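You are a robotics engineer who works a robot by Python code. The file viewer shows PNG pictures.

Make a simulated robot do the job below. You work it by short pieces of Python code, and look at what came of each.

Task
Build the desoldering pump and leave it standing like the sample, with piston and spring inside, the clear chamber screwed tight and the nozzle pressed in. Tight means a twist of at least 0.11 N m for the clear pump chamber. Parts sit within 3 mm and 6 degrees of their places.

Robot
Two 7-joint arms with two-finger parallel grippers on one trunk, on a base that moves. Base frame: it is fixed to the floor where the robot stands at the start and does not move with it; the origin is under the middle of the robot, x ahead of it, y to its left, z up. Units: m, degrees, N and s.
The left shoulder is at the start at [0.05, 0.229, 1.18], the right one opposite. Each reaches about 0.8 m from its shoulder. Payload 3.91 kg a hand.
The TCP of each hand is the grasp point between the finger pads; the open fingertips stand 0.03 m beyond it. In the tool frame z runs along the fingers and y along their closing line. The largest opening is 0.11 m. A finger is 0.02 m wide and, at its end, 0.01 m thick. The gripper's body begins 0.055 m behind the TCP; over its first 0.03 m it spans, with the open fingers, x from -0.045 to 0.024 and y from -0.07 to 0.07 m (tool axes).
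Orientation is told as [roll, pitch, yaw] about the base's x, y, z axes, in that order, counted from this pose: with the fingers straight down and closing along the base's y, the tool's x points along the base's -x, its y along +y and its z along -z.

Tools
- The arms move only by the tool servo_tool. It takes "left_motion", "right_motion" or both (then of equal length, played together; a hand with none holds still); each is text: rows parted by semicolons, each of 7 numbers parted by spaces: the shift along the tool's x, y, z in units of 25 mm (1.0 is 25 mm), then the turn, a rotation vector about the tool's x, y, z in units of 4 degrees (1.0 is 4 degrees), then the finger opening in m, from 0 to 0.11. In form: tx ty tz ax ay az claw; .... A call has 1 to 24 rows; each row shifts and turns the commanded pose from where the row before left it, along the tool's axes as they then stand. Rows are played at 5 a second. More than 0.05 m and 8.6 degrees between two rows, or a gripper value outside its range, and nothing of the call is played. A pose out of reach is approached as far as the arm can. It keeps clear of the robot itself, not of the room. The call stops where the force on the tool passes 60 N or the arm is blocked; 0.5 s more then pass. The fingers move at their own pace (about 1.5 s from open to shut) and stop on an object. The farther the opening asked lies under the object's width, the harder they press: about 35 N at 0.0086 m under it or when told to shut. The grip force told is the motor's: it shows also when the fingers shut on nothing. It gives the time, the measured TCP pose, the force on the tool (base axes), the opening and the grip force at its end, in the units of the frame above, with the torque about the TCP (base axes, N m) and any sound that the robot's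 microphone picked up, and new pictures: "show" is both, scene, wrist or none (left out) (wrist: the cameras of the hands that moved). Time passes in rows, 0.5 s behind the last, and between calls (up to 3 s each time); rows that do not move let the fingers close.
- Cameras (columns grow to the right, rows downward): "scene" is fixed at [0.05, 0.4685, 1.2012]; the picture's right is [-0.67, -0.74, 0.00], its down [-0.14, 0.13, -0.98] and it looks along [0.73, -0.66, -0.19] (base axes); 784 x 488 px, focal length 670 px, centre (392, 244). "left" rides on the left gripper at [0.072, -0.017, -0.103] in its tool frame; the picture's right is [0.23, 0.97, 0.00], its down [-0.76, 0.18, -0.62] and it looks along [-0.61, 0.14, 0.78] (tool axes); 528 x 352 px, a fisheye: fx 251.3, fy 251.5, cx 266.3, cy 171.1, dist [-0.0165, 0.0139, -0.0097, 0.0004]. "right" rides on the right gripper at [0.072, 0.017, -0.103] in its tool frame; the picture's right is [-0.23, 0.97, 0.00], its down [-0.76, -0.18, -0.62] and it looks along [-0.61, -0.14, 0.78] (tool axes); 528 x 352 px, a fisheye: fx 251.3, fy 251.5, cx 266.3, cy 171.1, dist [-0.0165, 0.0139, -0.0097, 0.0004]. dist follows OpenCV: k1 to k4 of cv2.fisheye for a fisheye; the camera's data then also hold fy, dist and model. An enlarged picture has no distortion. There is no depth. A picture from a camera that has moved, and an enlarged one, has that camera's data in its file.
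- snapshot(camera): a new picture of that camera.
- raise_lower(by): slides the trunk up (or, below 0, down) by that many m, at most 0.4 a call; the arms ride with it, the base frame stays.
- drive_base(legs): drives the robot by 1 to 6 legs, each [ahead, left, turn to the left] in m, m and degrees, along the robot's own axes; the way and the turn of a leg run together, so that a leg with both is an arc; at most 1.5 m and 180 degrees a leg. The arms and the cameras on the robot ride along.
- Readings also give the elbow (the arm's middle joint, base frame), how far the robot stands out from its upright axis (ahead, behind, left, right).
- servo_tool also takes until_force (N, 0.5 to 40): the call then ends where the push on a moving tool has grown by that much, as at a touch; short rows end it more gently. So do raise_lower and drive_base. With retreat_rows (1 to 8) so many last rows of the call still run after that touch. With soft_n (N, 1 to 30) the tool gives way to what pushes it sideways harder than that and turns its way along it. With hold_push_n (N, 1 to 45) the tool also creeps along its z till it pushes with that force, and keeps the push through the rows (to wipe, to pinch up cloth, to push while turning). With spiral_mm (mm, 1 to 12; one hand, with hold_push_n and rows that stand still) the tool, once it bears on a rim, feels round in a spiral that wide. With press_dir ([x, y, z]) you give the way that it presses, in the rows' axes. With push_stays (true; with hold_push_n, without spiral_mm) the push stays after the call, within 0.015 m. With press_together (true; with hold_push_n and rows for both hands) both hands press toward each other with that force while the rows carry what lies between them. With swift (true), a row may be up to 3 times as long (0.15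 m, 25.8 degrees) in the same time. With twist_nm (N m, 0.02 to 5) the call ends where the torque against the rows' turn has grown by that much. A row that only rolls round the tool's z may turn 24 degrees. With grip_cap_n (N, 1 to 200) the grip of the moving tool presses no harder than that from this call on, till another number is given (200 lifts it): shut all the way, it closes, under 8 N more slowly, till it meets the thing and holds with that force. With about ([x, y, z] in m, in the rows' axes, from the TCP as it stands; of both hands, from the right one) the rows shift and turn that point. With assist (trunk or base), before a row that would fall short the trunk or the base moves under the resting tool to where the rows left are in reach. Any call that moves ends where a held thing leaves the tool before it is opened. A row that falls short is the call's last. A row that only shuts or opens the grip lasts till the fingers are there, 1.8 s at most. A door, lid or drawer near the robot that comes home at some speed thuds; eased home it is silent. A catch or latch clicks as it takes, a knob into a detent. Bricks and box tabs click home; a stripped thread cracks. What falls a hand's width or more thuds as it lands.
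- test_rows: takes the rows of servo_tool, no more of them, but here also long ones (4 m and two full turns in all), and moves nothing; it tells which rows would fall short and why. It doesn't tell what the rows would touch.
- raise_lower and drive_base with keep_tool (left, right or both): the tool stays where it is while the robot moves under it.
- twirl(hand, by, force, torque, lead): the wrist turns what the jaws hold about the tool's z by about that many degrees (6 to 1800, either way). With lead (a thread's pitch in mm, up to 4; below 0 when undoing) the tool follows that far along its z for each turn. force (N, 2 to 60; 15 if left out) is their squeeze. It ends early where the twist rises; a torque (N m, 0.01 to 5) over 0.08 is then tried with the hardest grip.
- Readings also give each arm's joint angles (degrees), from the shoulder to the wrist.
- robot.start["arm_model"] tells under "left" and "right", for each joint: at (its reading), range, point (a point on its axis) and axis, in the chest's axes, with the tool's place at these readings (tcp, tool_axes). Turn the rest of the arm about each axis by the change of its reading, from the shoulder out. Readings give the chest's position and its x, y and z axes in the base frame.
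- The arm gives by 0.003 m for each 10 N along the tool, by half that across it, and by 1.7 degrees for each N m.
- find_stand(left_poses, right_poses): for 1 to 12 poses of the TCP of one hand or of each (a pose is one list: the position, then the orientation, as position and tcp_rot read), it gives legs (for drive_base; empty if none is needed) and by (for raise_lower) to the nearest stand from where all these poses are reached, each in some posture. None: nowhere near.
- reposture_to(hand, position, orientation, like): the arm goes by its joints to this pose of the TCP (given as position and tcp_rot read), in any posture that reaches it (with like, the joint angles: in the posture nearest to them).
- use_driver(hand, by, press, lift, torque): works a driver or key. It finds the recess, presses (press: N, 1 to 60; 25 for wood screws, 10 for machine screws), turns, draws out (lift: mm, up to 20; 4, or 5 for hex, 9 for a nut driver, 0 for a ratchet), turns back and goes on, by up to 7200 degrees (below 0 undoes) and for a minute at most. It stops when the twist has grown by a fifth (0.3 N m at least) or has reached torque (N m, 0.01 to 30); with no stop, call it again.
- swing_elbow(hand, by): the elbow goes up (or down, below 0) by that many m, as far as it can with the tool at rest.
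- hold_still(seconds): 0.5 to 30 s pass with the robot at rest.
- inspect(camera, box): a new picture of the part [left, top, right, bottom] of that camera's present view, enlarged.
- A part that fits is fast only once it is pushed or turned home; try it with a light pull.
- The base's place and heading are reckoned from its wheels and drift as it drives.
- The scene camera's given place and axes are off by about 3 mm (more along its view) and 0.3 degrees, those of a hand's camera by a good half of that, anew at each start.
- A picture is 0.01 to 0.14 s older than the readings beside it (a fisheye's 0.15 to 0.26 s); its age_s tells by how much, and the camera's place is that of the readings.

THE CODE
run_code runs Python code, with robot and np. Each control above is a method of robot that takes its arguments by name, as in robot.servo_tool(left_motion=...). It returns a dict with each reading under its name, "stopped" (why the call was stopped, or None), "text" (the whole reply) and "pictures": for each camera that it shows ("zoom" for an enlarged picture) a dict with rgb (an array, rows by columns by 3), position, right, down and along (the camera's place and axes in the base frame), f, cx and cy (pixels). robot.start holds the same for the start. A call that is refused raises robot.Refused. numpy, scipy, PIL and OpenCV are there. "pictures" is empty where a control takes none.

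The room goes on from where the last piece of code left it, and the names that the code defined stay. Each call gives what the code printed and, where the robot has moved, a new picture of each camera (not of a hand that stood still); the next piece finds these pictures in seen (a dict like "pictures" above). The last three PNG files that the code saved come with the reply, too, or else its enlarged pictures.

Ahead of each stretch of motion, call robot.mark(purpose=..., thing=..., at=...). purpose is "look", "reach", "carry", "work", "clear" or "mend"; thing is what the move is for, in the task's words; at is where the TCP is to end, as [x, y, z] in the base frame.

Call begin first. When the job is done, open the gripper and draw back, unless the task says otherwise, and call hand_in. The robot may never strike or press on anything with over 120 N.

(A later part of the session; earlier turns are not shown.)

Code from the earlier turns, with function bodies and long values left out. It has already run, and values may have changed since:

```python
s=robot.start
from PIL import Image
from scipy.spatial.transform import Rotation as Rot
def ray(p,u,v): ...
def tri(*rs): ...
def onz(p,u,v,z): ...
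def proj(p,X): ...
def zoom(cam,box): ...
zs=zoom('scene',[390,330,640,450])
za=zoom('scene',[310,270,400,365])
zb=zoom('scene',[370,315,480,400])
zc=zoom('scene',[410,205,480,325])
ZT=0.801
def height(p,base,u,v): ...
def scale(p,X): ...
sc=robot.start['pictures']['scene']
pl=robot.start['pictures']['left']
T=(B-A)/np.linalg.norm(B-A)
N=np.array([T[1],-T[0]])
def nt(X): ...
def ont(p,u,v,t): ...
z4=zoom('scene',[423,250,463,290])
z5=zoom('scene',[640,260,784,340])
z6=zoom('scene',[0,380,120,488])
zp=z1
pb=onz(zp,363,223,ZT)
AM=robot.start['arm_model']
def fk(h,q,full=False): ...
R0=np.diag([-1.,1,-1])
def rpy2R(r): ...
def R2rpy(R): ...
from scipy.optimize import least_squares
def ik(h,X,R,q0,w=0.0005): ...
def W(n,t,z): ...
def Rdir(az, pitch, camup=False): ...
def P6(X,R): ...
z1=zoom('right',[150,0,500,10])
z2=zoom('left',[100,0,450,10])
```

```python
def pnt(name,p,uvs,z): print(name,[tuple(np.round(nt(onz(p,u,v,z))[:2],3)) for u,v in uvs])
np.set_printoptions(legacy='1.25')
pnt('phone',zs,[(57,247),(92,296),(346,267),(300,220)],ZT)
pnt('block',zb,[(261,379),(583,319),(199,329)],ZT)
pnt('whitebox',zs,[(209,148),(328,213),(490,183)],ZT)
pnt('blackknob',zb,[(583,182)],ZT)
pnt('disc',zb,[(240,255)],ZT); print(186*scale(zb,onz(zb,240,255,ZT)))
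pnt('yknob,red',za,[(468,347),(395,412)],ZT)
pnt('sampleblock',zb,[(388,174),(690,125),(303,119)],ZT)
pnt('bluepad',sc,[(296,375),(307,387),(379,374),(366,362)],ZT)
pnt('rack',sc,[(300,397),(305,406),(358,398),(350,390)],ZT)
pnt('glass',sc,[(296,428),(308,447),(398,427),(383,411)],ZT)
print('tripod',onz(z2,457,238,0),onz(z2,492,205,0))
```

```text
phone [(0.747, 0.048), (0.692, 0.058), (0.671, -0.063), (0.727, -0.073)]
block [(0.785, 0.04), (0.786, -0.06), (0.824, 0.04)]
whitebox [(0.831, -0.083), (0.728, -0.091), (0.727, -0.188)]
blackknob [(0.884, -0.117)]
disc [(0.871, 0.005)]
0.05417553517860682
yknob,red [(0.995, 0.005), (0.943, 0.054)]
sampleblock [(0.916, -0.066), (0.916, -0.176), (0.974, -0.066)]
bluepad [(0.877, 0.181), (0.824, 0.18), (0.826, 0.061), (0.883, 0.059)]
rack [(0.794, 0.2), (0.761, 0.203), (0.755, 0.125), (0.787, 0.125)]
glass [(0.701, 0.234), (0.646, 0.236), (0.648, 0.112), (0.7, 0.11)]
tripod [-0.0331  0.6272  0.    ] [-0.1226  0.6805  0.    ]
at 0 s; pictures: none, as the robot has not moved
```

```python
def toolpt(p,pos,rot,u,v,z):
    R=rpy2R(rot);o,d=ray(p,u,v);o=R.T@(o-np.array(pos));d=R.T@d
    return o+d*(z-o[2])/d[2]
for uv in [(102,178),(444,227),(448,272),(78,228),(73,175),(176,100),(162,99),(357,137),(346,160)]:
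    print(uv,toolpt(pl,s['left_position'],s['left_tcp_rot'],*uv,-0.055),toolpt(pl,s['left_position'],s['left_tcp_rot'],*uv,0.03))
for n in (1.15,1.25,1.4):
    r=robot.find_stand(right_poses=[P6(W(n,-0.006,0.875),Rdir(0,0))]); print(n,r['text'].replace('\n',' '))
print('wall',nt(onz(za,560,225,ZT)),nt(onz(za,780,198,ZT)),nt(onz(za,350,256,ZT)))
print('thighs')
for z in (0.47,0.7,0.78):
    print(z,[onz(z2,u,v,z)[:2] for u,v in [(187,215),(234,236),(174,5),(274,5),(420,10),(510,60),(320,265),(362,273)]])
print(onz(z1,214,10,0.78),onz(z1,295,30,0.78))
```

```text
(102, 178) [ 0.0202 -0.0557 -0.055 ] [-0.0695 -0.1234  0.03  ]
(444, 227) [ 0.022   0.0682 -0.055 ] [-0.0646  0.2143  0.03  ]
(448, 272) [-0.0154  0.112  -0.055 ] [-0.1665  0.3335  0.03  ]
(78, 228) [-0.0133 -0.0778 -0.055 ] [-0.1609 -0.1835  0.03  ]
(73, 175) [ 0.0184 -0.0684 -0.055 ] [-0.0744 -0.1578  0.03  ]
(176, 100) [ 0.0489 -0.0313 -0.055 ] [ 0.0086 -0.0568  0.03  ]
(162, 99) [ 0.0486 -0.0346 -0.055 ] [ 0.0079 -0.0659  0.03  ]
(357, 137) [ 0.0489  0.011  -0.055 ] [0.0086 0.0584 0.03  ]
(346, 160) [ 0.0419  0.011  -0.055 ] [-0.0103  0.0584  0.03  ]
1.15 legs: [[0.375, -0.075, 0.0], [0.0, 0.0, 60.0]] by: -0.1
1.25 legs: None by: None
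1.4 legs: None by: None
wall [ 1.1182 -0.0872  0.801 ] [ 1.115  -0.1852  0.801 ] [1.1147 0.004  0.801 ]
thighs
0.47 [array([ 0.1837, -0.1899]), array([ 0.1914, -0.0929]), array([-0.0205, -0.2264]), array([-0.0534, -0.0842]), array([-0.0982,  0.1258]), array([-0.0959,  0.2895]), array([0.1925, 0.0984]), array([0.1837, 0.1943])]
0.7 [array([ 0.2141, -0.1465]), array([ 0.2192, -0.0806]), array([ 0.0753, -0.1714]), array([ 0.0529, -0.0747]), array([0.0224, 0.068 ]), array([0.024 , 0.1793]), array([0.22  , 0.0494]), array([0.2141, 0.1146])]
0.78 [array([ 0.2246, -0.1314]), array([ 0.2289, -0.0763]), array([ 0.1086, -0.1522]), array([ 0.0899, -0.0714]), array([0.0644, 0.048 ]), array([0.0657, 0.141 ]), array([0.2296, 0.0324]), array([0.2246, 0.0869])]
[ 0.0224 -0.212   0.78  ] [ 0.0561 -0.1175  0.78  ]
at 0 s; pictures: scene
```

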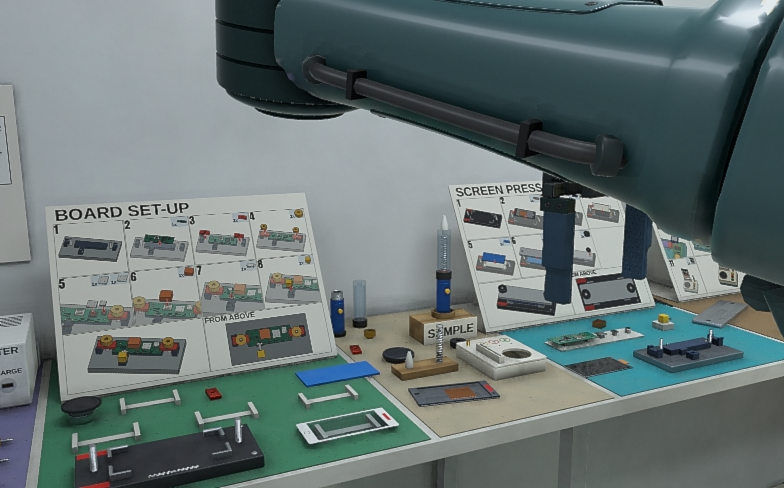

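```python
z1=zoom('left',[190,140,270,200]); z2=zoom('left',[300,180,370,230]); z3=zoom('scene',[330,290,420,330])
```

```text
at 0 s; pictures: 042_zoom.png, 043_zoom.png, 044_zoom.png
```

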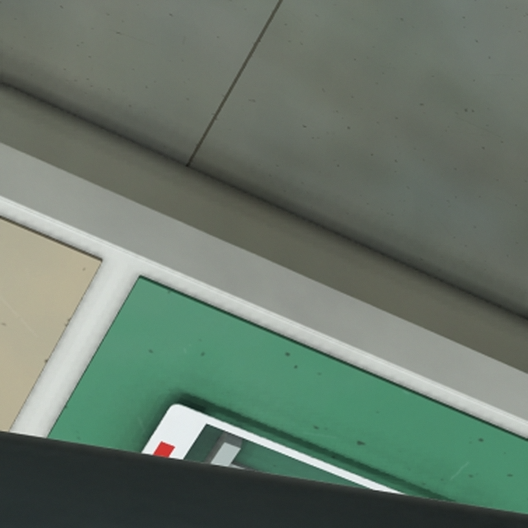

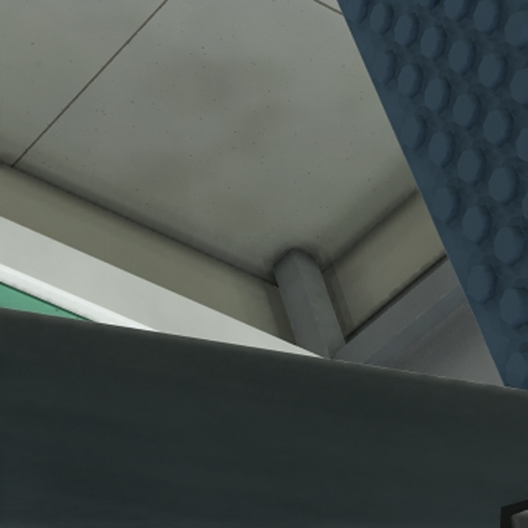

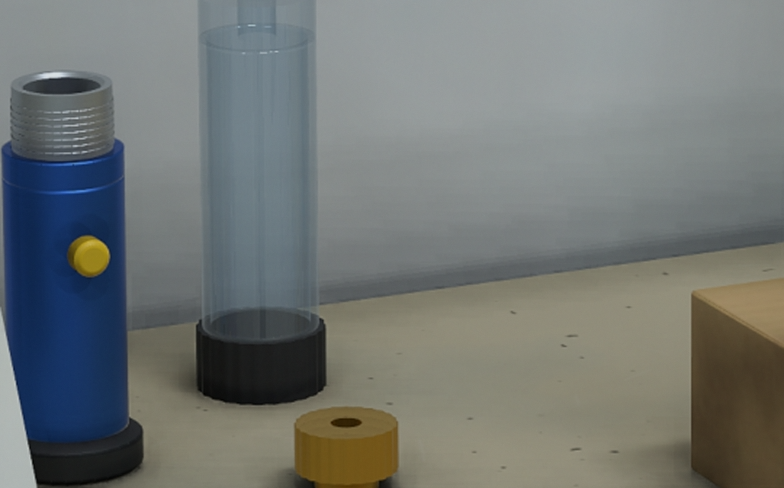

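```python
print('skirt',nt(onz(z1,188,166,0)),nt(onz(z1,10,85,0)),nt(onz(z1,520,315,0)),nt(onz(z2,13,167,0)),nt(onz(z2,270,283,0)))
print('table edge',nt(onz(z1,100,246,0.799)),nt(onz(z1,500,418,0.799)))
print('mat back',nt(onz(z3,400,294,ZT)),nt(onz(z3,770,243,ZT)),'strip',nt(onz(z3,400,281,0.799)))
print(robot.start['text'][-1500:])
```

```text
skirt [1.1377 0.1978 0.    ] [1.1363 0.0303 0.    ] [1.1385 0.5459 0.    ] [1.1403 0.7991 0.    ] [1.1419 1.1229 0.    ]
table edge [0.6035 0.0734 0.799 ] [0.6048 0.216  0.799 ]
mat back [ 1.1159 -0.0599  0.801 ] [ 1.117  -0.1575  0.801 ] strip [ 1.1316 -0.0666  0.799 ]
t: 0.0
left_position: [0.3506, -0.0379, 1.0837]
left_tcp_rot: [0.0, 0.0, 0.1]
left_wrist_force: [0.4, 0.2, 0.5]
left_wrist_torque: [0.0, 0.02, -0.01]
left_gripper_width: 0.11
left_gripper_force: 0.0
left_joint angles: [102.5, 9.7, -85.1, 102.6, -76.4, 94.1, -86.1]
left_elbow: [0.3518, 0.2578, 1.2473]
right_position: [0.2857, -0.3872, 1.1355]
right_tcp_rot: [0.0, 0.1, 0.0]
right_wrist_force: [-0.3, 0.6, 0.6]
right_wrist_torque: [0.0, 0.0, 0.02]
right_gripper_width: 0.11
right_gripper_force: 0.0
right_joint angles: [45.6, 91.8, -14.8, 124.5, -70.3, 114.1, -142.1]
right_elbow: [0.0578, -0.537, 1.1943]
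trunk travel left (down, up): [-0.4, 0.103]
robot x, y, heading: [-0.001, 0.0019, -0.1]
stands out: [0.413, 0.295, 0.311, 0.602]
chest position: [-0.0007, -0.0, 1.1802]
chest axes: [[1.0, 0.0, 0.0], [0.0, 1.0, 0.0], [0.0, 0.0, 1.0]]
at 0 s; pictures: none, as the robot has not moved
```

```python
AZ=np.degrees(np.arctan2(N[1],N[0]))
def Rz(a): return Rot.from_euler('z',a,degrees=True).as_matrix()
def chest_for(n,t,th,z=1.18): return W(n,t,z),Rz(AZ+th)
def solve(h,X,R,ch_,q0=None,tries=25):
    c,Rc=ch_;x=Rc.T@(X-c);r=Rc.T@R;rg=np.array(AM[h]['range']);out=[]
    rs=np.random.RandomState(0)
    for i in range(tries):
        qi=np.array(AM[h]['at'] if q0 is None else q0,float)
        if i: qi=qi+rs.randn(7)*35
        q,e,a=ik(h,x,r,qi)
        if e<1e-3 and a<0.5:
            out.append((min((q-rg[:,0]).min(),(rg[:,1]-q).min()),q))
        if i==0: first=(q,e,a)
    return first,sorted(out,key=lambda o:-o[0])
S=(0.65,0.04)
poses=[('right','body',W(1.034,0.043,0.888),Rdir(AZ+90,22)),
('right','bodyS',W(*S,0.888),Rdir(AZ+50,22)),
('right','piston',W(0.696,-0.711,0.88),Rdir(AZ-40,0)),
('right','pistonS',W(*S,0.95),Rdir(AZ+60,0)),
('right','spring',W(0.807,-0.037,0.88),Rdir(AZ+50,0)),
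('right','chamber',W(1.068,-0.006,0.885),Rdir(AZ,0)),
('right','chamberUp',W(1.068,-0.006,0.93),Rdir(AZ,0)),
('right','chamberS',W(*S,1.05),Rdir(AZ+60,0)),
('right','nozzle',W(0.807,0.0175,0.845),Rdir(AZ+50,0)),
('left','hold',W(S[0]-0.007,S[1]+0.009,0.845),Rdir(AZ-50,70,True)),
]
CH=chest_for(0.40,-0.10,32)
for h,nm,X,R in poses:
    f,o=solve(h,X,R,CH,tries=12)
    print(nm,np.round(f[0]),round(f[1],4),round(f[2],1),len(o),np.round(o[0][1]) if o else None)
```

```text
body [ 107.   28. -145.   83.  -90.   20. -170.] 0.0072 19.5 0 None
bodyS [  55.   21.  -90.  133. -145.  101.  -95.] 0.0 0.0 7 [  53.   21.  -88.  133. -146.  102.  -96.]
piston [  81.  143. -114.   85.  -80.   62. -169.] 0.0 0.0 11 [154.  68.  79.  85.  56.  46. 111.]
pistonS [  60.   16.  -73.  124. -110.  112. -108.] 0.0 0.0 7 [  82.   18.  -91.  124.  -99.   91. -103.]
spring [  64.   46.  -81.  117. -111.   89. -128.] 0.0 0.0 9 [  64.   46.  -81.  117. -111.   89. -128.]
chamber [  66.   23.  -53.   46. -124.   93. -133.] 0.0 0.0 11 [  74.   26.  -76.   46. -105.   85. -130.]
chamberUp [  71.   25.  -56.   49. -120.   97. -131.] 0.0 0.0 10 [  80.   28.  -80.   49. -100.   88. -128.]
chamberS [  87.   17.  -76.  123.  -84.  103. -101.] 0.0 0.0 6 [  98.   18.  -85.  123.  -79.   92. -103.]
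nozzle [  73.   35.  -97.  105. -108.   78. -125.] 0.0 0.0 9 [  73.   35.  -97.  105. -108.   78. -125.]
hold [ 35.  49. -86. 118. -93.   8. -50.] 0.0 0.0 12 [ 19.  46. -68. 118. -96.  19. -53.]
at 0 s; pictures: none, as the robot has not moved
```

```python
from scipy.spatial.transform import Slerp
from scipy.ndimage import gaussian_filter1d
ST=dict(robot.start)
def upd(r):
    for k,v in r.items():
        if k not in('pictures','text'): ST[k]=v
    return r
def pose(h): return np.array(ST[h+'_position'],float),rpy2R(ST[h+'_tcp_rot'])
def mkrows(X0,R0_,seq):
    rows=[];X,R=X0,R0_
    for Xn,Rn,c in seq:
        d=R.T@(Xn-X)/0.025;a=np.degrees(Rot.from_matrix(R.T@Rn).as_rotvec())/4
        rows.append(' '.join('%.4f'%v for v in [*d,*a,c]));X,R=Xn,Rn
    return '; '.join(rows)
def plan(X0,R0_,c0,wps,v=0.04,w=7.5,rnd=0.6,n=None,ease=True):
    # wps: (X,R,claw[,speed factor]); flowing path with rounded corners
    P=[(X0,R0_,c0)]+[tuple(p[:3]) for p in wps];ts=[0]
    for i in range(1,len(P)):
        k=wps[i-1][3] if len(wps[i-1])>3 else 1
        d=np.linalg.norm(P[i][0]-P[i-1][0]);a=np.degrees(Rot.from_matrix(P[i-1][1].T@P[i][1]).magnitude())
        ts.append(ts[-1]+max(d/v,a/w,0.05)/k)
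    ts=np.array(ts);dt=0.02;pad=int(3*rnd/dt)
    tt=np.clip(np.arange(-pad,int(ts[-1]/dt)+pad+2)*dt,0,ts[-1])
    Xs=np.array([np.interp(tt,ts,[p[0][j] for p in P]) for j in range(3)]).T
    cs=np.interp(tt,ts,[p[2] for p in P])
    Q=Slerp(ts,Rot.from_matrix([p[1] for p in P]))(tt).as_quat()
    for i in range(1,len(Q)):
        if Q[i]@Q[i-1]<0:Q[i]*=-1
    if rnd>0:
        Xs=gaussian_filter1d(Xs,rnd/dt,axis=0,mode='nearest');Q=gaussian_filter1d(Q,rnd/dt,axis=0,mode='nearest')
    lo=int(pad*0.6);hi=len(tt)-1-int(pad*0.6)
    m=n or max(1,int(np.ceil((hi-lo)*dt)))
    idx=np.round(np.linspace(lo,hi,m+1)).astype(int)[1:]
    seq=[(Xs[i],Rot.from_quat(Q[i]).as_matrix(),float(cs[i])) for i in idx]
    seq[-1]=P[-1]
    return seq
def chest(): return np.array(ST['chest position'],float),np.array(ST['chest axes'],float).T
def sim(h,seq,q0=None,ch_=None):
    c,Rc=ch_ or chest();q=np.array(q0 if q0 is not None else ST[h+'_joint angles'],float);out=[]
    for X,R,_ in seq:
        q,e,a=ik(h,Rc.T@(X-c),Rc.T@R,q,w=0.003);out.append((q,e,a))
    return out
def totest(CHs,X,R):
    c,Rc=CHs;c0,R0c=chest();return c0+R0c@Rc.T@(X-c),R0c@Rc.T@R
CH=chest_for(0.385,-0.075,32)
def tst(h,lst):
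    X0,R0_=pose(h);seq=[(*totest(CH,X,R),0.04) for X,R in lst]
    print(robot.test_rows(**{h+'_motion':mkrows(X0,R0_,seq)})['text'])
tst('right',[(W(0.85,-0.1,1.1),Rdir(AZ-30,0)),(W(1.03,0.04,1.0),Rdir(AZ+75,30,True)),(W(1.031,0.04,0.887),Rdir(AZ+75,30,True)),(W(1.0,0.02,1.0),Rdir(AZ+75,30,True)),(W(*S,0.95),Rdir(AZ+50,30,True)),(W(*S,0.887),Rdir(AZ+50,30,True))])
```

```text
right hand would fall short: row 3, 5, 6 (row 3: joint 1, 2 at its end (1 is at the shoulder); short by 0.051 m and 0.0 degrees; another posture of the arm reaches the last pose; with assist the robot looks for a place from which the rows are in reach)
at 0 s; pictures: scene
```

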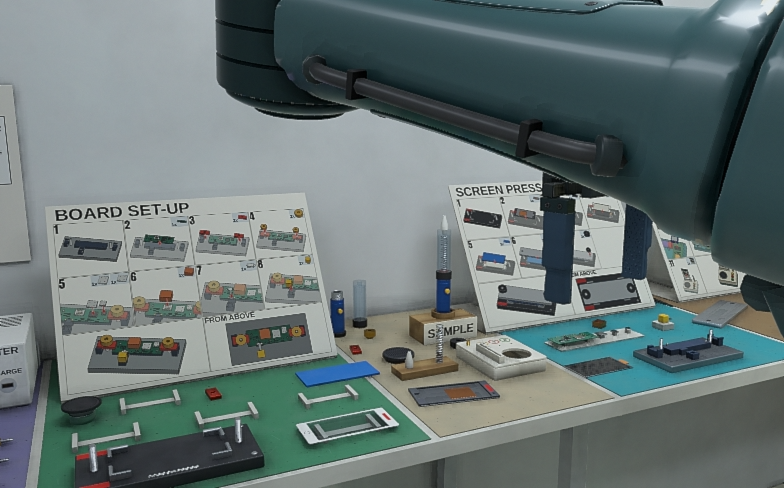

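```python
def tst(h,lst,CHs=None,show=True):
    X0,R0_=pose(h);seq=[(*(totest(CHs,X,R) if CHs else (X,R)),0.04) for X,R in lst]
    r=robot.test_rows(**{h+'_motion':mkrows(X0,R0_,seq)})
    if show: print(r['text'])
    return r
B1=(W(1.03,0.04,1.0),Rdir(AZ+75,30,True));B2=(W(1.031,0.04,0.887),Rdir(AZ+75,30,True))
r=tst('right',[B1,B2],CH);print({k:v for k,v in r.items() if k!='pictures'})
tst('right',[(W(0.9,-0.1,1.05),Rdir(AZ+10,0)),B1,B2],CH)
tst('right',[(W(0.9,-0.1,1.05),Rdir(AZ+10,0)),(W(1.068,-0.006,0.95),Rdir(AZ,0)),(W(1.068,-0.006,0.885),Rdir(AZ,0))],CH)
tst('right',[(W(0.8,-0.1,1.05),Rdir(AZ+10,0)),(W(*S,1.05),Rdir(AZ+30,0)),(W(*S,0.93),Rdir(AZ+30,0))],CH)
for h,nm,X,R in [('right','b',*B2)]:
    f,o=solve(h,X,R,CH,q0=[80,30,-80,70,-100,70,-20],tries=12)
    for m,q in o: print(np.round(q), nt(CH[0]+CH[1]@fk(h,q,True)[2][3]))
```

```text
every row is in reach
{'stopped': None, 'text': 'every row is in reach', 'every row is in reach': ''}
every row is in reach
every row is in reach
right hand would fall short: row 2, 3 (row 2: the arm would meet the other arm; short by 0.073 m and 7.0 degrees; another posture of the arm reaches the last pose; with assist the robot looks for a place from which the rows are in reach)
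[ 73.  45. -86.  74. -90.  50. -18.] [ 0.8467 -0.2991  1.1124]
[ 66.  44. -75.  74. -96.  55. -18.] [ 0.8409 -0.2996  1.091 ]
[ 66.  44. -75.  74. -97.  55. -18.] [ 0.8405 -0.2996  1.0897]
[ 66.  44. -74.  74. -97.  55. -19.] [ 0.8399 -0.2995  1.0876]
[ 65.  44. -72.  74. -98.  56. -19.] [ 0.839  -0.2993  1.0848]
[ 64.  44. -71.  74. -98.  56. -19.] [ 0.8385 -0.2991  1.0833]
[ 75.  45. -90.  74. -88.  48. -18.] [ 0.8486 -0.2982  1.1206]
[  56.   41.  -56.   74. -107.   63.  -20.] [ 0.8269 -0.2929  1.0511]
[  56.   41.  -56.   74. -107.   63.  -21.] [ 0.8269 -0.2929  1.051 ]
[  81.   45. -100.   74.  -82.   44.  -19.] [ 0.8525 -0.2944  1.1401]
[  85.   44. -107.   74.  -77.   41.  -19.] [ 0.8547 -0.29    1.1547]
[  44.   30.  -29.   74. -125.   77.  -27.] [ 0.797  -0.2597  0.9941]
at 0 s; pictures: scene
```

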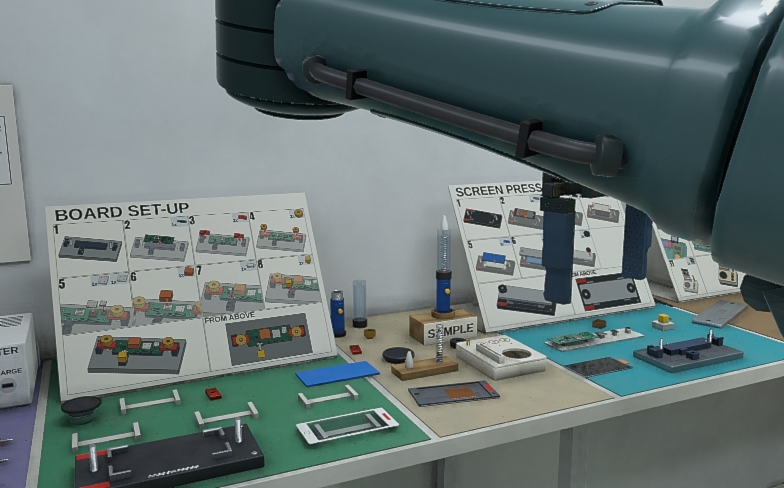

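```python
def seg_pts(a,b,n=14): return np.linspace(a,b,n)
def hand_pts(X,R,claw,h='right'):
    pts=[];rad=[]
    for x in np.linspace(-0.045,0.024,5):
        for y in np.linspace(-0.064,0.064,9):
            for z in(-0.055,-0.07,-0.085,-0.1): pts.append([x,y,z]);rad.append(0)
    for sg in(-1,1):
        for z in np.linspace(-0.055,0.03,10):
            for x in(-0.01,0.01):
                for y in(0,0.01 if z>0.01 else 0.018): pts.append([x,sg*(claw/2+y),z]);rad.append(0)
    pts.append([0.072,0.017 if h=='right' else -0.017,-0.11]);rad.append(0.025)
    for z in np.linspace(-0.13,-0.2,4): pts.append([0,0,z]);rad.append(0.05)
    return X+np.array(pts)@R.T,np.array(rad)
def d_cyl(P,c,r,z0,z1):
    dr=np.maximum(np.linalg.norm(P[:,:2]-np.array(c),axis=1)-r,0);dz=np.maximum(np.maximum(z0-P[:,2],P[:,2]-z1),0);return np.hypot(dr,dz)
def d_board(P,t0,t1,n0=0.925,n1=1.088,z1=1.065):
    a=np.array([n0,0.801]);b=np.array([n1,z1]);Q=P[:,[0,2]];s=np.clip((Q-a)@(b-a)/((b-a)@(b-a)),0,1)
    d=np.linalg.norm(Q-(a+s[:,None]*(b-a)),axis=1);dt=np.maximum(np.maximum(t0-P[:,1],P[:,1]-t1),0);return np.hypot(np.maximum(d-0.005,0),dt)
def clear(h,X,R,claw,q,CHs):
    P,r=hand_pts(X,R,claw,h);pts=fk(h,q,True)[2]@CHs[1].T+CHs[0]
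    P=np.vstack([P,seg_pts(pts[3],pts[5])]);r=np.r_[r,[0.047]*14]
    P=np.c_[P[:,:2]@N,P[:,:2]@T,P[:,2]]
    return dict(sample=min((d_cyl(P,(0.947,-0.122),0.015,0.8,1.0)-r).min(),(d_cyl(P,(0.947,-0.122),0.004,0.8,1.027)-r).min()),board=(d_board(P,0.094,0.52)-r).min(),board2=(d_board(P,-0.62,-0.193,0.92,1.06)-r).min(),wall=(1.145-P[:,0]-r).min(),chamber=(d_cyl(P,(1.068,-0.006),0.014,0.8,0.891)-r).min())
def ik_el(h,X,R,CHs,q0,ez):
    c,Rc=CHs;x=Rc.T@(X-c);r=Rc.T@R;rg=np.array(AM[h]['range'])
    def f(q):
        a,b,P,_=fk(h,q,True);return np.r_[(a-x)*10,Rot.from_matrix(b@r.T).as_rotvec(),0.3*(P[3][2]+c[2]-ez)]
    s_=least_squares(f,np.clip(q0,rg[:,0]+3,rg[:,1]-3),bounds=(rg[:,0]+2,rg[:,1]-2));return s_.x,np.linalg.norm(s_.fun[:3])/10
def bodygrasp(az,lean,nb=1.034,tb=0.051):
    R=Rdir(AZ+az,lean,True);tipz=ZT+0.0565+0.01*np.sin(np.radians(lean))
    # the tool axis crosses the body axis 8 mm above the finger tips' middle
    Xa=W(nb,tb,tipz+0.006);return Xa-R[:,2]*(0.03-0.006/np.cos(np.radians(lean))),R
for az,lean in[(90,30),(75,20),(75,30),(60,15),(60,25),(45,20),(45,30),(45,45),(35,50)]:
    X,R=bodygrasp(az,lean)
    for ez in(1.1,1.22):
        q,e=ik_el('right',X,R,CH,[80,45,-100,74,-82,44,-19],ez)
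        print(az,lean,ez,np.round(q),round(e,3),{k:round(v,3) for k,v in clear('right',X,R,0.05,q,CH).items()})
X,R=W(1.068,-0.006,0.885),Rdir(AZ,0)
for ez in(1.1,1.2):
    q,e=ik_el('right',X,R,CH,[74,26,-76,46,-105,85,-130],ez);print(np.round(q),e,{k:round(v,3) for k,v in clear('right',X,R,0.05,q,CH).items()})
```

```text
90 30 1.1 [ 70.  42. -78.  65. -83.  58. -43.] 0.0 {'sample': 0.001, 'board': 0.022, 'board2': 0.05, 'wall': 0.047, 'chamber': 0.017}
90 30 1.22 [ 102.   32. -144.   65.  -20.   36.  -67.] 0.0 {'sample': 0.034, 'board': 0.022, 'board2': 0.07, 'wall': 0.047, 'chamber': 0.017}
75 20 1.1 [ 71.  39. -77.  68. -98.  66. -17.] 0.0 {'sample': 0.006, 'board': 0.001, 'board2': 0.079, 'wall': 0.05, 'chamber': 0.013}
75 20 1.22 [ 101.   31. -137.   68.  -51.   39.  -26.] 0.0 {'sample': 0.049, 'board': 0.001, 'board2': 0.103, 'wall': 0.05, 'chamber': 0.013}
75 30 1.1 [ 69.  45. -79.  74. -94.  53. -18.] 0.0 {'sample': -0.006, 'board': 0.027, 'board2': 0.062, 'wall': 0.054, 'chamber': 0.008}
75 30 1.22 [ 102.   36. -139.   74.  -45.   27.  -33.] 0.0 {'sample': 0.024, 'board': 0.027, 'board2': 0.081, 'wall': 0.054, 'chamber': 0.008}
60 15 1.1 [  71.   36.  -77.   67. -105.   71.    2.] 0.0 {'sample': 0.012, 'board': -0.003, 'board2': 0.093, 'wall': 0.054, 'chamber': 0.007}
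60 15 1.22 [ 101.   29. -135.   67.  -61.   44.   -2.] 0.0 {'sample': 0.06, 'board': -0.003, 'board2': 0.121, 'wall': 0.054, 'chamber': 0.007}
60 25 1.1 [  70.   43.  -79.   76. -106.   59.    6.] 0.0 {'sample': 0.0, 'board': 0.019, 'board2': 0.082, 'wall': 0.061, 'chamber': 0.004}
60 25 1.22 [ 102.   35. -135.   76.  -71.   32.    5.] 0.0 {'sample': 0.035, 'board': 0.019, 'board2': 0.104, 'wall': 0.061, 'chamber': 0.004}
45 20 1.1 [  71.   39.  -79.   75. -112.   66.   24.] 0.0 {'sample': 0.01, 'board': 0.014, 'board2': 0.097, 'wall': 0.058, 'chamber': 0.007}
45 20 1.22 [ 101.   32. -133.   75.  -79.   40.   27.] 0.0 {'sample': 0.053, 'board': 0.014, 'board2': 0.124, 'wall': 0.058, 'chamber': 0.007}
45 30 1.1 [  69.   45.  -82.   84. -119.   55.   32.] 0.0 {'sample': -0.0, 'board': 0.018, 'board2': 0.094, 'wall': 0.077, 'chamber': 0.008}
45 30 1.22 [ 102.   36. -134.   84.  -99.   30.   45.] 0.0 {'sample': 0.03, 'board': 0.018, 'board2': 0.117, 'wall': 0.077, 'chamber': 0.008}
45 45 1.1 [  68.   50.  -88.   92. -139.   40.   50.] 0.0 {'sample': -0.009, 'board': 0.02, 'board2': 0.091, 'wall': 0.077, 'chamber': 0.008}
45 45 1.22 [ 103.   39. -141.   92. -151.   23.   95.] 0.0 {'sample': 0.001, 'board': 0.02, 'board2': 0.108, 'wall': 0.077, 'chamber': 0.008}
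35 50 1.1 [  69.   49.  -93.   95. -156.   46.   74.] 0.0 {'sample': 0.008, 'board': 0.017, 'board2': 0.105, 'wall': 0.08, 'chamber': 0.009}
35 50 1.22 [ 101.   36. -141.   95. -162.   36.  113.] 0.0 {'sample': 0.019, 'board': 0.017, 'board2': 0.122, 'wall': 0.08, 'chamber': 0.009}
[  72.   28.  -70.   44. -109.   86. -134.] 7.608503178707128e-13 {'sample': 0.015, 'board': 0.036, 'board2': 0.082, 'wall': 0.027, 'chamber': 0.013}
[  97.   21. -144.   44.  -44.   63. -140.] 5.721142004740563e-12 {'sample': 0.066, 'board': 0.036, 'board2': 0.106, 'wall': 0.027, 'chamber': 0.013}
at 0 s; pictures: none, as the robot has not moved
```

```python
CH=chest_for(0.39,-0.06,32); S=(0.655,0.04)
def tst2(L,Rr,CHs=None):
    m={}
    for h,lst in(('left',L),('right',Rr)):
        X0,R0_=pose(h);m[h+'_motion']=mkrows(X0,R0_,[(*(totest(CHs,X,R) if CHs else (X,R)),0.04) for X,R in lst])
    print(robot.test_rows(**m)['text'])
RL=Rdir(AZ-55,70,True);XL=W(*S,0.84)-RL[:,2]*0.01
Lp=[(W(0.62,0.2,1.05),Rdir(AZ+130,-30)),(XL-RL[:,2]*0.09,RL)]
print([np.round(q) for q,e,a in sim('left',plan(*totest(chest(),*pose('left')),0.1,[(*totest(CH,X,R),0.1) for X,R in Lp]))][::4])
Bs=bodygrasp(50,27,*S)
rr=[(W(1.03,0.04,1.0),Rdir(AZ+90,27,True)),bodygrasp(90,27),(W(1.0,0.03,1.0),Rdir(AZ+90,27,True)),(Bs[0]+[0,0,0.06],Bs[1]),Bs,(Bs[0]+[0,0,0.1],Bs[1]),(W(0.75,-0.3,1.05),Rdir(AZ-100,0)),(W(0.696,-0.711,0.97),Rdir(AZ-100,0)),(W(0.696,-0.711,0.88),Rdir(AZ-100,0)),(W(0.75,-0.3,1.05),Rdir(AZ-50,0)),(W(*S,1.0),Rdir(AZ-0,0)),(W(*S,0.94),Rdir(AZ,0)),(W(*S,1.05),Rdir(AZ,0)),(W(1.068,-0.006,0.98),Rdir(AZ,0)),(W(1.068,-0.006,0.885),Rdir(AZ,0))]
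ll=Lp+[Lp[-1]]*3+[(XL,RL)]*(len(rr)-5)
tst2(ll,rr,CH)
```

```text
[array([102.,  11., -85., 103., -76.,  93., -84.]), array([ 99.,  23., -84., 112., -74.,  86., -61.]), array([ 96.,  37., -84., 121., -75.,  77., -38.]), array([ 94.,  51., -85., 130., -78.,  68., -16.]), array([ 75.,  63., -92., 138., -96.,  39., -13.]), array([ 34.,  58., -81., 124., -67.,  17., -75.])]
right hand would fall short: row 4, 5, 6, 7, 8, 9, 10, 11 (row 4: joint 4 at its end (1 is at the shoulder); short by 0.076 m and 9.0 degrees; another posture of the arm reaches the last pose; with assist the robot looks for a place from which the rows are in reach)
at 0 s; pictures: scene
```

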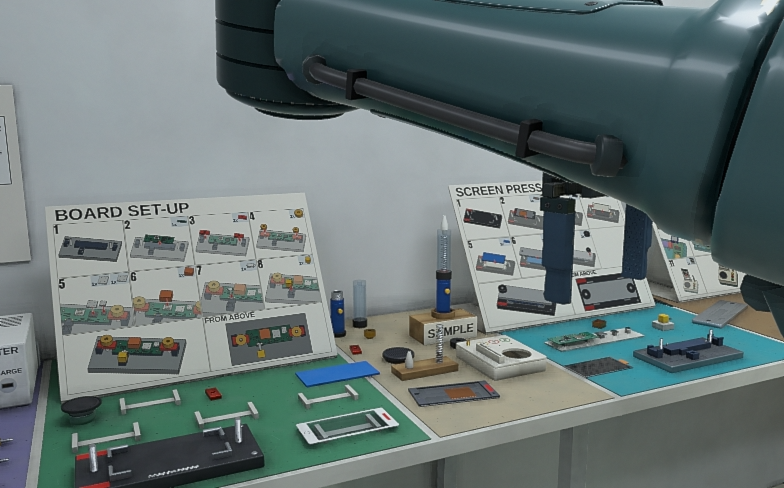

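```python
CH=chest_for(0.39,-0.07,32)
for az in(150,170,190,205):
    X,R=bodygrasp(az,26,*S)
    for ez in(1.15,1.25):
        q,e=ik_el('right',X,R,CH,[80,25,-100,110,-82,100,-40],ez);print(az,ez,np.round(q),round(e,3))
Bs=bodygrasp(190,26,*S)
rr=[(W(1.03,0.04,1.0),Rdir(AZ+90,26,True)),bodygrasp(90,26),(W(1.0,0.03,1.0),Rdir(AZ+90,26,True)),(Bs[0]+[0,0,0.06],Bs[1]),Bs,(Bs[0]+[0,0,0.1],Bs[1]),(W(0.8,-0.3,1.05),Rdir(AZ-50,0)),(W(0.696,-0.711,0.97),Rdir(AZ-100,0)),(W(0.696,-0.711,0.88),Rdir(AZ-100,0)),(W(0.8,-0.3,1.05),Rdir(AZ-50,0)),(W(*S,1.0),Rdir(AZ-0,0)),(W(*S,0.94),Rdir(AZ,0)),(W(*S,1.05),Rdir(AZ,0)),(W(1.068,-0.006,0.98),Rdir(AZ,0)),(W(1.068,-0.006,0.885),Rdir(AZ,0))]
ll=Lp+[Lp[-1]]*4+[(XL,RL)]*(len(rr)-6)
tst2(ll,rr,CH)
```

```text
150 1.15 [  85.   40. -110.  125.  -91.   52.  -38.] 0.0
150 1.25 [ 107.   28. -135.  125.  -77.   29.  -42.] 0.0
170 1.15 [  85.   36. -108.  118.  -81.   59.  -62.] 0.0
170 1.25 [ 107.   24. -134.  118.  -61.   37.  -72.] 0.0
190 1.15 [  85.   30. -108.  113.  -75.   67.  -82.] 0.0
190 1.25 [ 106.   18. -132.  113.  -54.   47.  -93.] 0.0
205 1.15 [  85.   25. -107.  109.  -74.   74.  -95.] 0.0
205 1.25 [ 106.   14. -131.  109.  -52.   53. -106.] 0.0
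right hand would fall short: row 8, 11, 12, 13 (row 8: joint 2, 6 at its end (1 is at the shoulder); short by 0.157 m and 18.0 degrees; another posture of the arm reaches the last pose; with assist the robot looks for a place from which the rows are in reach)
at 0 s; pictures: scene
```

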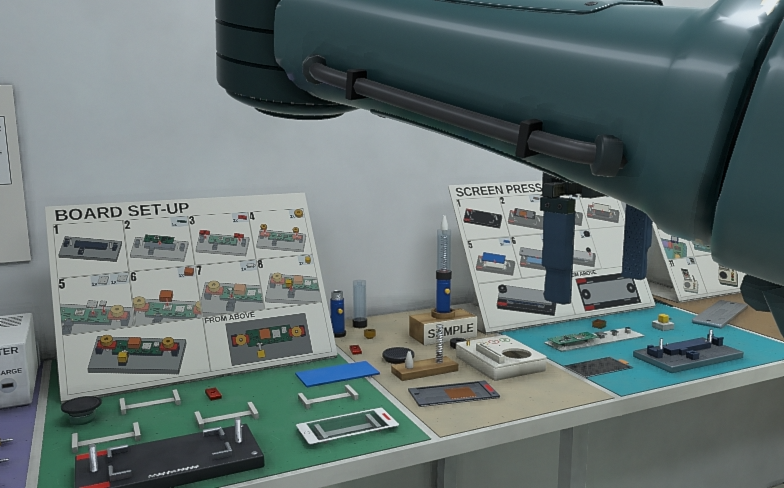

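```python
def full(CHs,lean=0,zc=0.93):
    Bs=bodygrasp(190,26,*S)
    if lean: Rp=Rdir(AZ+190,lean,True);Rs=Rdir(AZ+170,lean,True);Rm=Rdir(AZ+180,lean,True)
    else: Rp=Rdir(AZ-70,0);Rs=Rdir(AZ,0);Rm=Rdir(AZ-35,0)
    rr=[(W(1.03,0.04,1.0),Rdir(AZ+90,26,True)),bodygrasp(90,26),(W(1.0,0.03,1.0),Rdir(AZ+90,26,True)),(Bs[0]+[0,0,0.06],Bs[1]),Bs,(Bs[0]+[0,0,0.05],Bs[1]),(W(0.83,-0.12,0.97),Rm),(W(0.86,-0.35,0.96),Rm),(W(0.696,-0.711,zc),Rp),(W(0.696,-0.711,0.88),Rp),(W(0.696,-0.711,0.92),Rp),(W(0.86,-0.35,0.97),Rm),(W(0.8,-0.05,1.0),Rm),(W(*S,1.0),Rs),(W(*S,0.94),Rs),(W(*S,1.05),Rdir(AZ,0)),(W(1.068,-0.006,0.95),Rdir(AZ,0)),(W(1.068,-0.006,0.885),Rdir(AZ,0)),(W(1.0,-0.006,1.0),Rdir(AZ,0)),(W(*S,1.055),Rdir(AZ,0)),(W(*S,0.95),Rdir(AZ,0))]
    ll=Lp+[Lp[-1]]*4+[(XL,RL)]*(len(rr)-6)
    tst2(ll,rr,CHs)
for st in[(0.39,-0.07,32,1.18),(0.41,-0.06,25,1.18),(0.42,-0.06,20,1.18),(0.40,-0.07,30,1.23)]:
    for lean in(0,25):
        print(st,lean);full(chest_for(*st),lean)
```

```text
(0.39, -0.07, 32, 1.18) 0
Traceback (most recent call last):
  File "code23", line 11, in <module>
    print(st,lean);full(chest_for(*st),lean)
                   ~~~~^^^^^^^^^^^^^^^^^^^^^
  File "code23", line 8, in full
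    tst2(ll,rr,CHs)
    ~~~~^^^^^^^^^^^
  File "code21", line 7, in tst2
    print(robot.test_rows(**m)['text'])
          ~~~~~~~~~~~~~~~^^^^^
Refused: row 20 goes too far
at 0 s; pictures: scene
```

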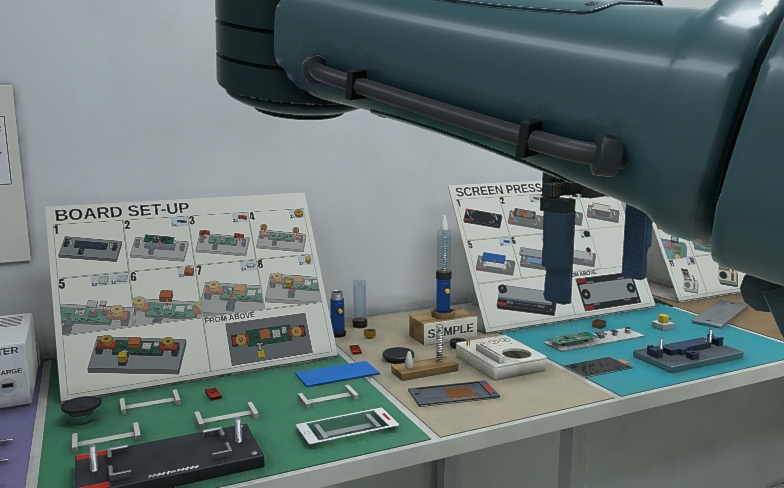

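```python
def full(CHs,lean=0,zc=0.93):
    Bs=bodygrasp(190,26,*S)
    if lean: Rp=Rdir(AZ+190,lean,True);Rs=Rdir(AZ+170,lean,True);Rm=Rdir(AZ+180,lean,True)
    else: Rp=Rdir(AZ-70,0);Rs=Rdir(AZ,0);Rm=Rdir(AZ-35,0)
    rr=[(W(1.03,0.04,1.0),Rdir(AZ+90,26,True)),bodygrasp(90,26),(W(1.0,0.03,1.0),Rdir(AZ+90,26,True)),(Bs[0]+[0,0,0.06],Bs[1]),Bs,(Bs[0]+[0,0,0.05],Bs[1]),(W(0.83,-0.12,0.97),Rm),(W(0.86,-0.35,0.96),Rm),(W(0.696,-0.711,zc),Rp),(W(0.696,-0.711,0.88),Rp),(W(0.696,-0.711,0.92),Rp),(W(0.86,-0.35,0.97),Rm),(W(0.8,-0.05,1.0),Rm),(W(*S,1.0),Rs),(W(*S,0.94),Rs),(W(*S,1.05),Rdir(AZ,0)),(W(1.068,-0.006,0.95),Rdir(AZ,0)),(W(1.068,-0.006,0.885),Rdir(AZ,0))]
    ll=Lp+[Lp[-1]]*4+[(XL,RL)]*(len(rr)-6)
    tst2(ll,rr,CHs)
for st in[(0.39,-0.07,32,1.18),(0.41,-0.06,25,1.18),(0.42,-0.06,20,1.18),(0.40,-0.07,30,1.23)]:
    for lean in(0,25):
        print(st,lean);full(chest_for(*st),lean)
```

```text
(0.39, -0.07, 32, 1.18) 0
every row is in reach
(0.39, -0.07, 32, 1.18) 25
right hand would fall short: row 9, 10, 11, 12 (row 9: joint 7 at its end (1 is at the shoulder); short by 0.221 m and 6.0 degrees; another posture of the arm reaches the last pose; with assist the robot looks for a place from which the rows are in reach)
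(0.41, -0.06, 25, 1.18) 0
left hand would fall short: row 2, 3, 4 (row 2: joint 4 at its end (1 is at the shoulder); short by 0.186 m and 38.0 degrees; another posture of the arm reaches the last pose; with assist the robot looks for a place from which the rows are in reach)
right hand would fall short: row 1, 2, 3, 4, 5, 6, 7, 14, 15, 16, 17, 18 (row 1: joint 1, 2 at its end (1 is at the shoulder); short by 0.023 m and 6.0 degrees; another posture of the arm reaches the last pose; with assist the robot looks for a place from which the rows are in reach)
(0.41, -0.06, 25, 1.18) 25
left hand would fall short: row 2, 3, 4 (row 2: joint 4 at its end (1 is at the shoulder); short by 0.186 m and 38.0 degrees; another posture of the arm reaches the last pose; with assist the robot looks for a place from which the rows are in reach)
right hand would fall short: row 1, 2, 3, 4, 5, 6, 7, 9, 10, 11, 12, 14, 15, 16, 17, 18 (row 1: joint 1, 2 at its end (1 is at the shoulder); short by 0.023 m and 6.0 degrees; another posture of the arm reaches the last pose; with assist the robot looks for a place from which the rows are in reach)
(0.42, -0.06, 20, 1.18) 0
left hand would fall short: row 1, 2, 3, 4, 5, 6, 7 (row 1: joint 4 at its end (1 is at the shoulder); short by 0.033 m and 16.0 degrees; another posture of the arm reaches the last pose; with assist the robot looks for a place from which the rows are in reach)
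right hand would fall short: row 1, 2, 3, 4, 5, 6, 7, 14, 15, 16, 17, 18 (row 1: joint 1, 2 at its end (1 is at the shoulder); short by 0.064 m and 16.0 degrees; another posture of the arm reaches the last pose; with assist the robot looks for a place from which the rows are in reach)
(0.42, -0.06, 20, 1.18) 25
left hand would fall short: row 1, 2, 3, 4, 5, 6, 7 (row 1: joint 4 at its end (1 is at the shoulder); short by 0.033 m and 16.0 degrees; another posture of the arm reaches the last pose; with assist the robot looks for a place from which the rows are in reach)
right hand would fall short: row 1, 2, 3, 4, 5, 6, 7, 9, 10, 11, 12, 14, 15, 16, 17, 18 (row 1: joint 1, 2 at its end (1 is at the shoulder); short by 0.064 m and 16.0 degrees; another posture of the arm reaches the last pose; with assist the robot looks for a place from which the rows are in reach)
(0.4, -0.07, 30, 1.23) 0
every row is in reach
(0.4, -0.07, 30, 1.23) 25
right hand would fall short: row 9, 10, 11, 12 (row 9: joint 7 at its end (1 is at the shoulder); short by 0.218 m and 5.0 degrees; another posture of the arm reaches the last pose; with assist the robot looks for a place from which the rows are in reach)
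at 0 s; pictures: scene
```

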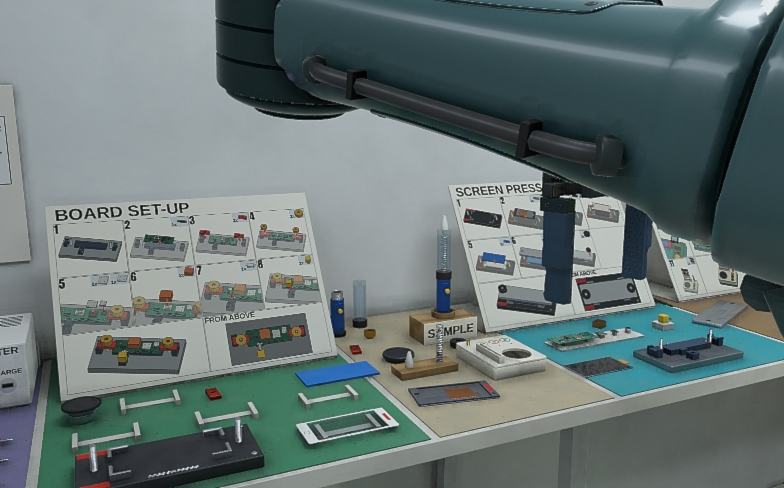

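```python
goal=W(0.392,-0.07,0);turn=AZ+31.7
d=Rz(-turn/2)@goal;d/=np.sinc(np.radians(turn/2)/np.pi);print(goal,turn,d)
robot.mark(purpose='reach',thing='pump body',at=[float(x) for x in goal+Rz(turn)@np.array(ST['right_position'])])
r=upd(robot.drive_base(legs=[[float(d[0]),float(d[1]),float(turn)]]));print(r['text'])
print({a:b for a,b in r['pictures']['scene'].items() if a!='rgb'})
```

```text
[ 0.3539 -0.1824  0.    ] 14.556076455405034 [ 0.3289 -0.2264  0.    ]
t: 2.9
left_position: [0.7034, -0.1466, 1.0832]
left_tcp_rot: [0.0, 0.0, 13.3]
left_wrist_force: [-0.3, -0.2, -0.1]
left_wrist_torque: [0.02, 0.06, 0.03]
left_gripper_width: 0.11
left_gripper_force: 0.1
left_joint angles: [102.5, 9.7, -85.1, 102.6, -76.4, 94.0, -86.1]
left_elbow: [0.6368, 0.1455, 1.2496]
right_position: [0.7189, -0.5004, 1.1347]
right_tcp_rot: [0.0, -0.1, 13.1]
right_wrist_force: [0.3, 0.6, -0.6]
right_wrist_torque: [0.02, -0.02, 0.01]
right_gripper_width: 0.11
right_gripper_force: 0.1
right_joint angles: [45.6, 91.8, -14.8, 124.5, -70.3, 114.1, -142.1]
right_elbow: [0.5354, -0.7017, 1.1977]
trunk travel left (down, up): [-0.4, 0.103]
robot x, y, heading: [0.3525, -0.1904, 13.4]
stands out: [0.413, 0.295, 0.311, 0.602]
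chest position: [0.3538, -0.1889, 1.1799]
chest axes: [[0.9738, 0.2275, -0.0003], [-0.2275, 0.9738, 0.0001], [0.0003, -0.0001, 1.0]]
{'position': array([0.05  , 0.4685, 1.2012]), 'right': array([-0.669 , -0.7433,  0.    ]), 'down': array([-0.1397,  0.1257, -0.9822]), 'along': array([ 0.7301, -0.657 , -0.1879]), 'f': 670.4, 'cx': 392.0, 'cy': 244.0, 'age_s': 0.078}
at 3 s; pictures: scene, right, left
```

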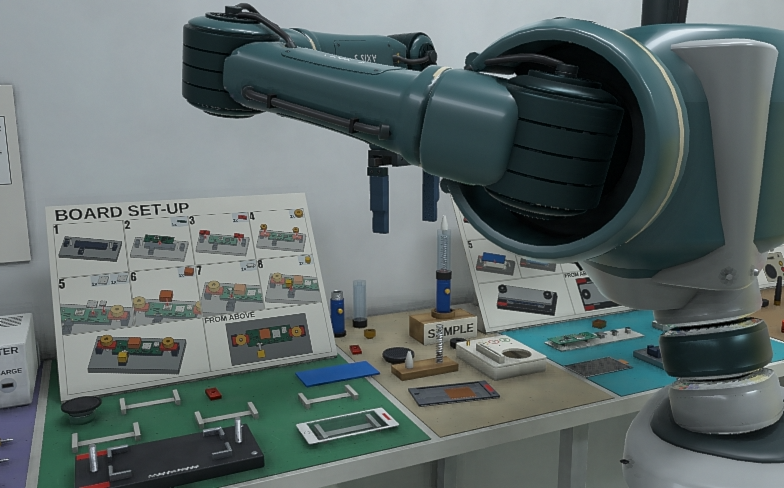

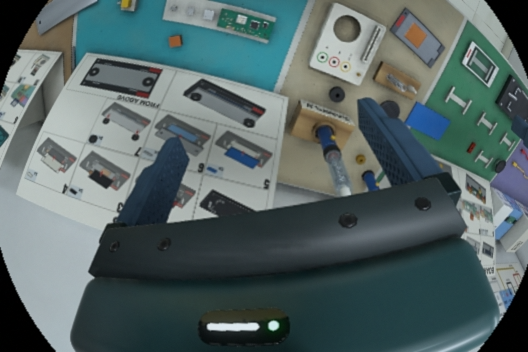

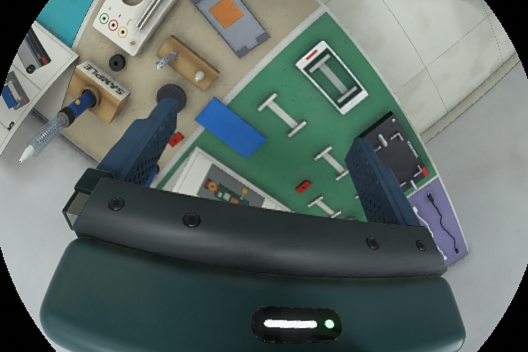

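```python
L1=zoom('left',[95,0,275,130]); R1=zoom('right',[300,0,460,130]); R2=zoom('right',[305,110,395,200])
```

```text
at 3 s; pictures: 069_zoom.png, 070_zoom.png, 071_zoom.png
```

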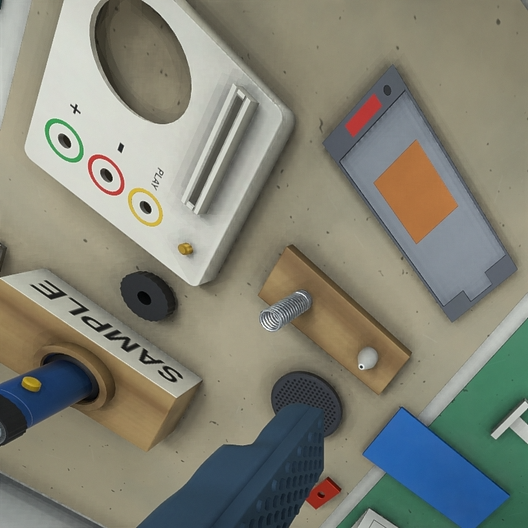

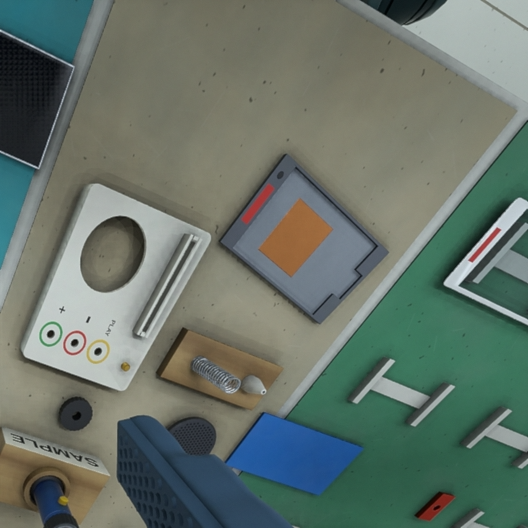

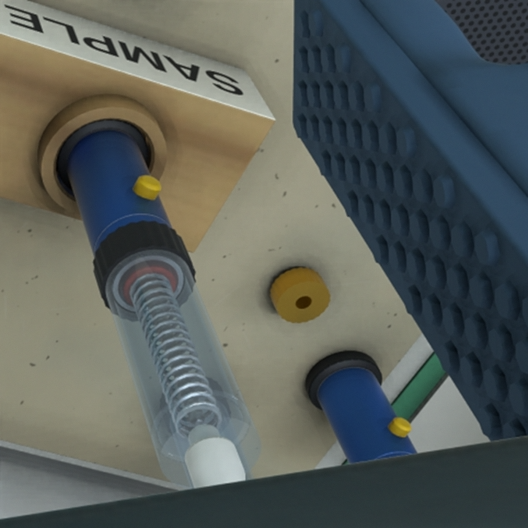

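```python
L2=zoom('left',[10,70,130,180]); L3=zoom('left',[145,25,225,105]); R3=zoom('right',[365,50,435,110])
```

```text
at 3 s; pictures: 072_zoom.png, 073_zoom.png, 074_zoom.png
```

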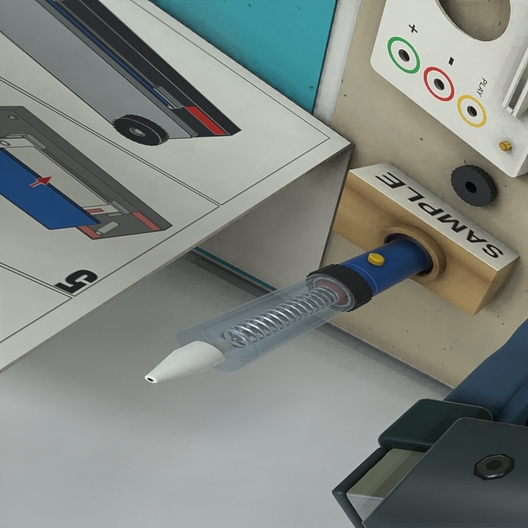

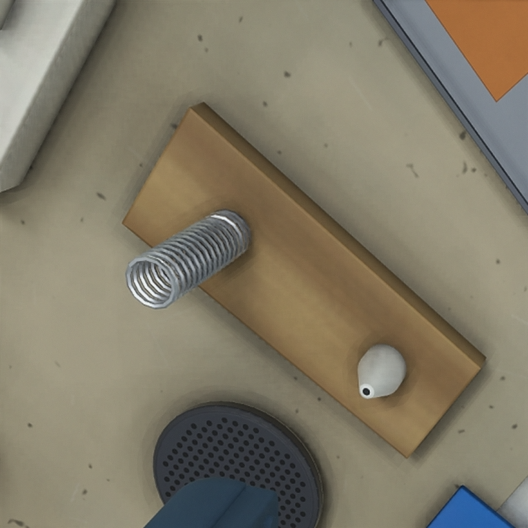

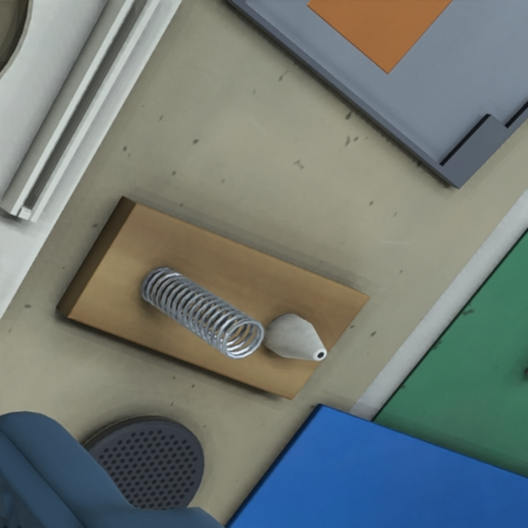

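```python
feat={
'noztip':[(L3,366,392),(R3,320,355),(zb,301,210)],
'springtop':[(L3,151,283),(R3,242,337),(zb,476,61)],
'blk_fl':[(L3,481,370),(R3,370,296),(zb,261,339)],
'blk_bl':[(L3,410,459),(R3,292,400),(zb,199,290)],
'blk_fr':[(L3,190,108),(R3,136,203),(zb,584,281)],
'sblk':[(L2,520,257),(R2,276,119),(zb,388,53)],
'sbutton':[(L2,376,259),(R2,149,185),(zc,403,350)],
'stud':[(L1,184,249),(R1,125,368),(zb,639,149)],
}
for k,v in feat.items():
    a,e=tri(*[ray(*x) for x in v[:2]]);b,e2=tri(*[ray(*x) for x in v])
    o,d=ray(*v[2]);res=(a-o)-d*((a-o)@d)
    print(k,nt(a),np.round(e,4),'| all',nt(b),np.round(e2,4),'scene res',nt(res))
X,e=tri(ray(L2,151,380),ray(zc,389,43));print('stip',nt(X),e)
X,e=tri(ray(R2,400,425),ray(za,317,212));print('bbutton',nt(X),e)
X,e=tri(ray(R2,304,302),ray(za,468,310));print('yknob',nt(X),e)
print('matcorner',tri(ray(R1,517,111),ray(zs,160,391)),nt(onz(R1,517,111,ZT)))
```

```text
noztip [0.8079 0.017  0.8404] [0.0007 0.0007] | all [0.8081 0.0174 0.8384] [0.0013 0.0009 0.001 ] scene res [ 0.0009 -0.0004  0.0026]
springtop [ 0.8071 -0.037   0.8751] [0.001 0.001] | all [ 0.8074 -0.0367  0.8735] [0.0014 0.001  0.0006] scene res [ 0.0004 -0.0006  0.002 ]
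blk_fl [0.7883 0.0393 0.8143] [0.001 0.001] | all [0.7883 0.0396 0.8121] [0.0016 0.001  0.0014] scene res [0.0014 0.0002 0.0028]
blk_bl [0.8279 0.0394 0.8137] [0.0006 0.0006] | all [0.8279 0.0395 0.812 ] [0.0012 0.0007 0.0013] scene res [0.0012 0.0004 0.0023]
blk_fr [ 0.787  -0.0605  0.8141] [0.0009 0.0009] | all [ 0.7871 -0.0604  0.8124] [0.0013 0.0009 0.0007] scene res [ 0.0008 -0.0003  0.002 ]
sblk [ 0.9157 -0.0614  0.8216] [0.0077 0.0077] | all [ 0.9101 -0.0637  0.8364] [0.0113 0.0077 0.0053] scene res [-0.0029  0.0062 -0.0173]
sbutton [ 0.9304 -0.1223  0.8926] [0.0012 0.0012] | all [ 0.9314 -0.1219  0.8909] [0.0016 0.0012 0.0008] scene res [-0.0002 -0.0014  0.0019]
stud [ 0.8269 -0.1027  0.8308] [0.0005 0.0005] | all [ 0.8269 -0.1026  0.8313] [0.0003 0.0007 0.0005] scene res [-0.0005 -0.0003 -0.0007]
stip [ 0.9538 -0.125   1.0247] [0.0004316618749132906, 0.0004316618749130674]
bbutton [1.0236 0.0511 0.8493] [7.275659701570772e-05, 7.275659701600978e-05]
yknob [0.999  0.0033 0.8135] [0.00012158404428486791, 0.00012158404428476344]
matcorner (array([ 0.5981, -0.1064,  0.8006]), [0.0018747579625252126, 0.0018747579625250739]) [0.6039 0.0763 0.801 ]
at 3 s; pictures: none, as the robot has not moved
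```

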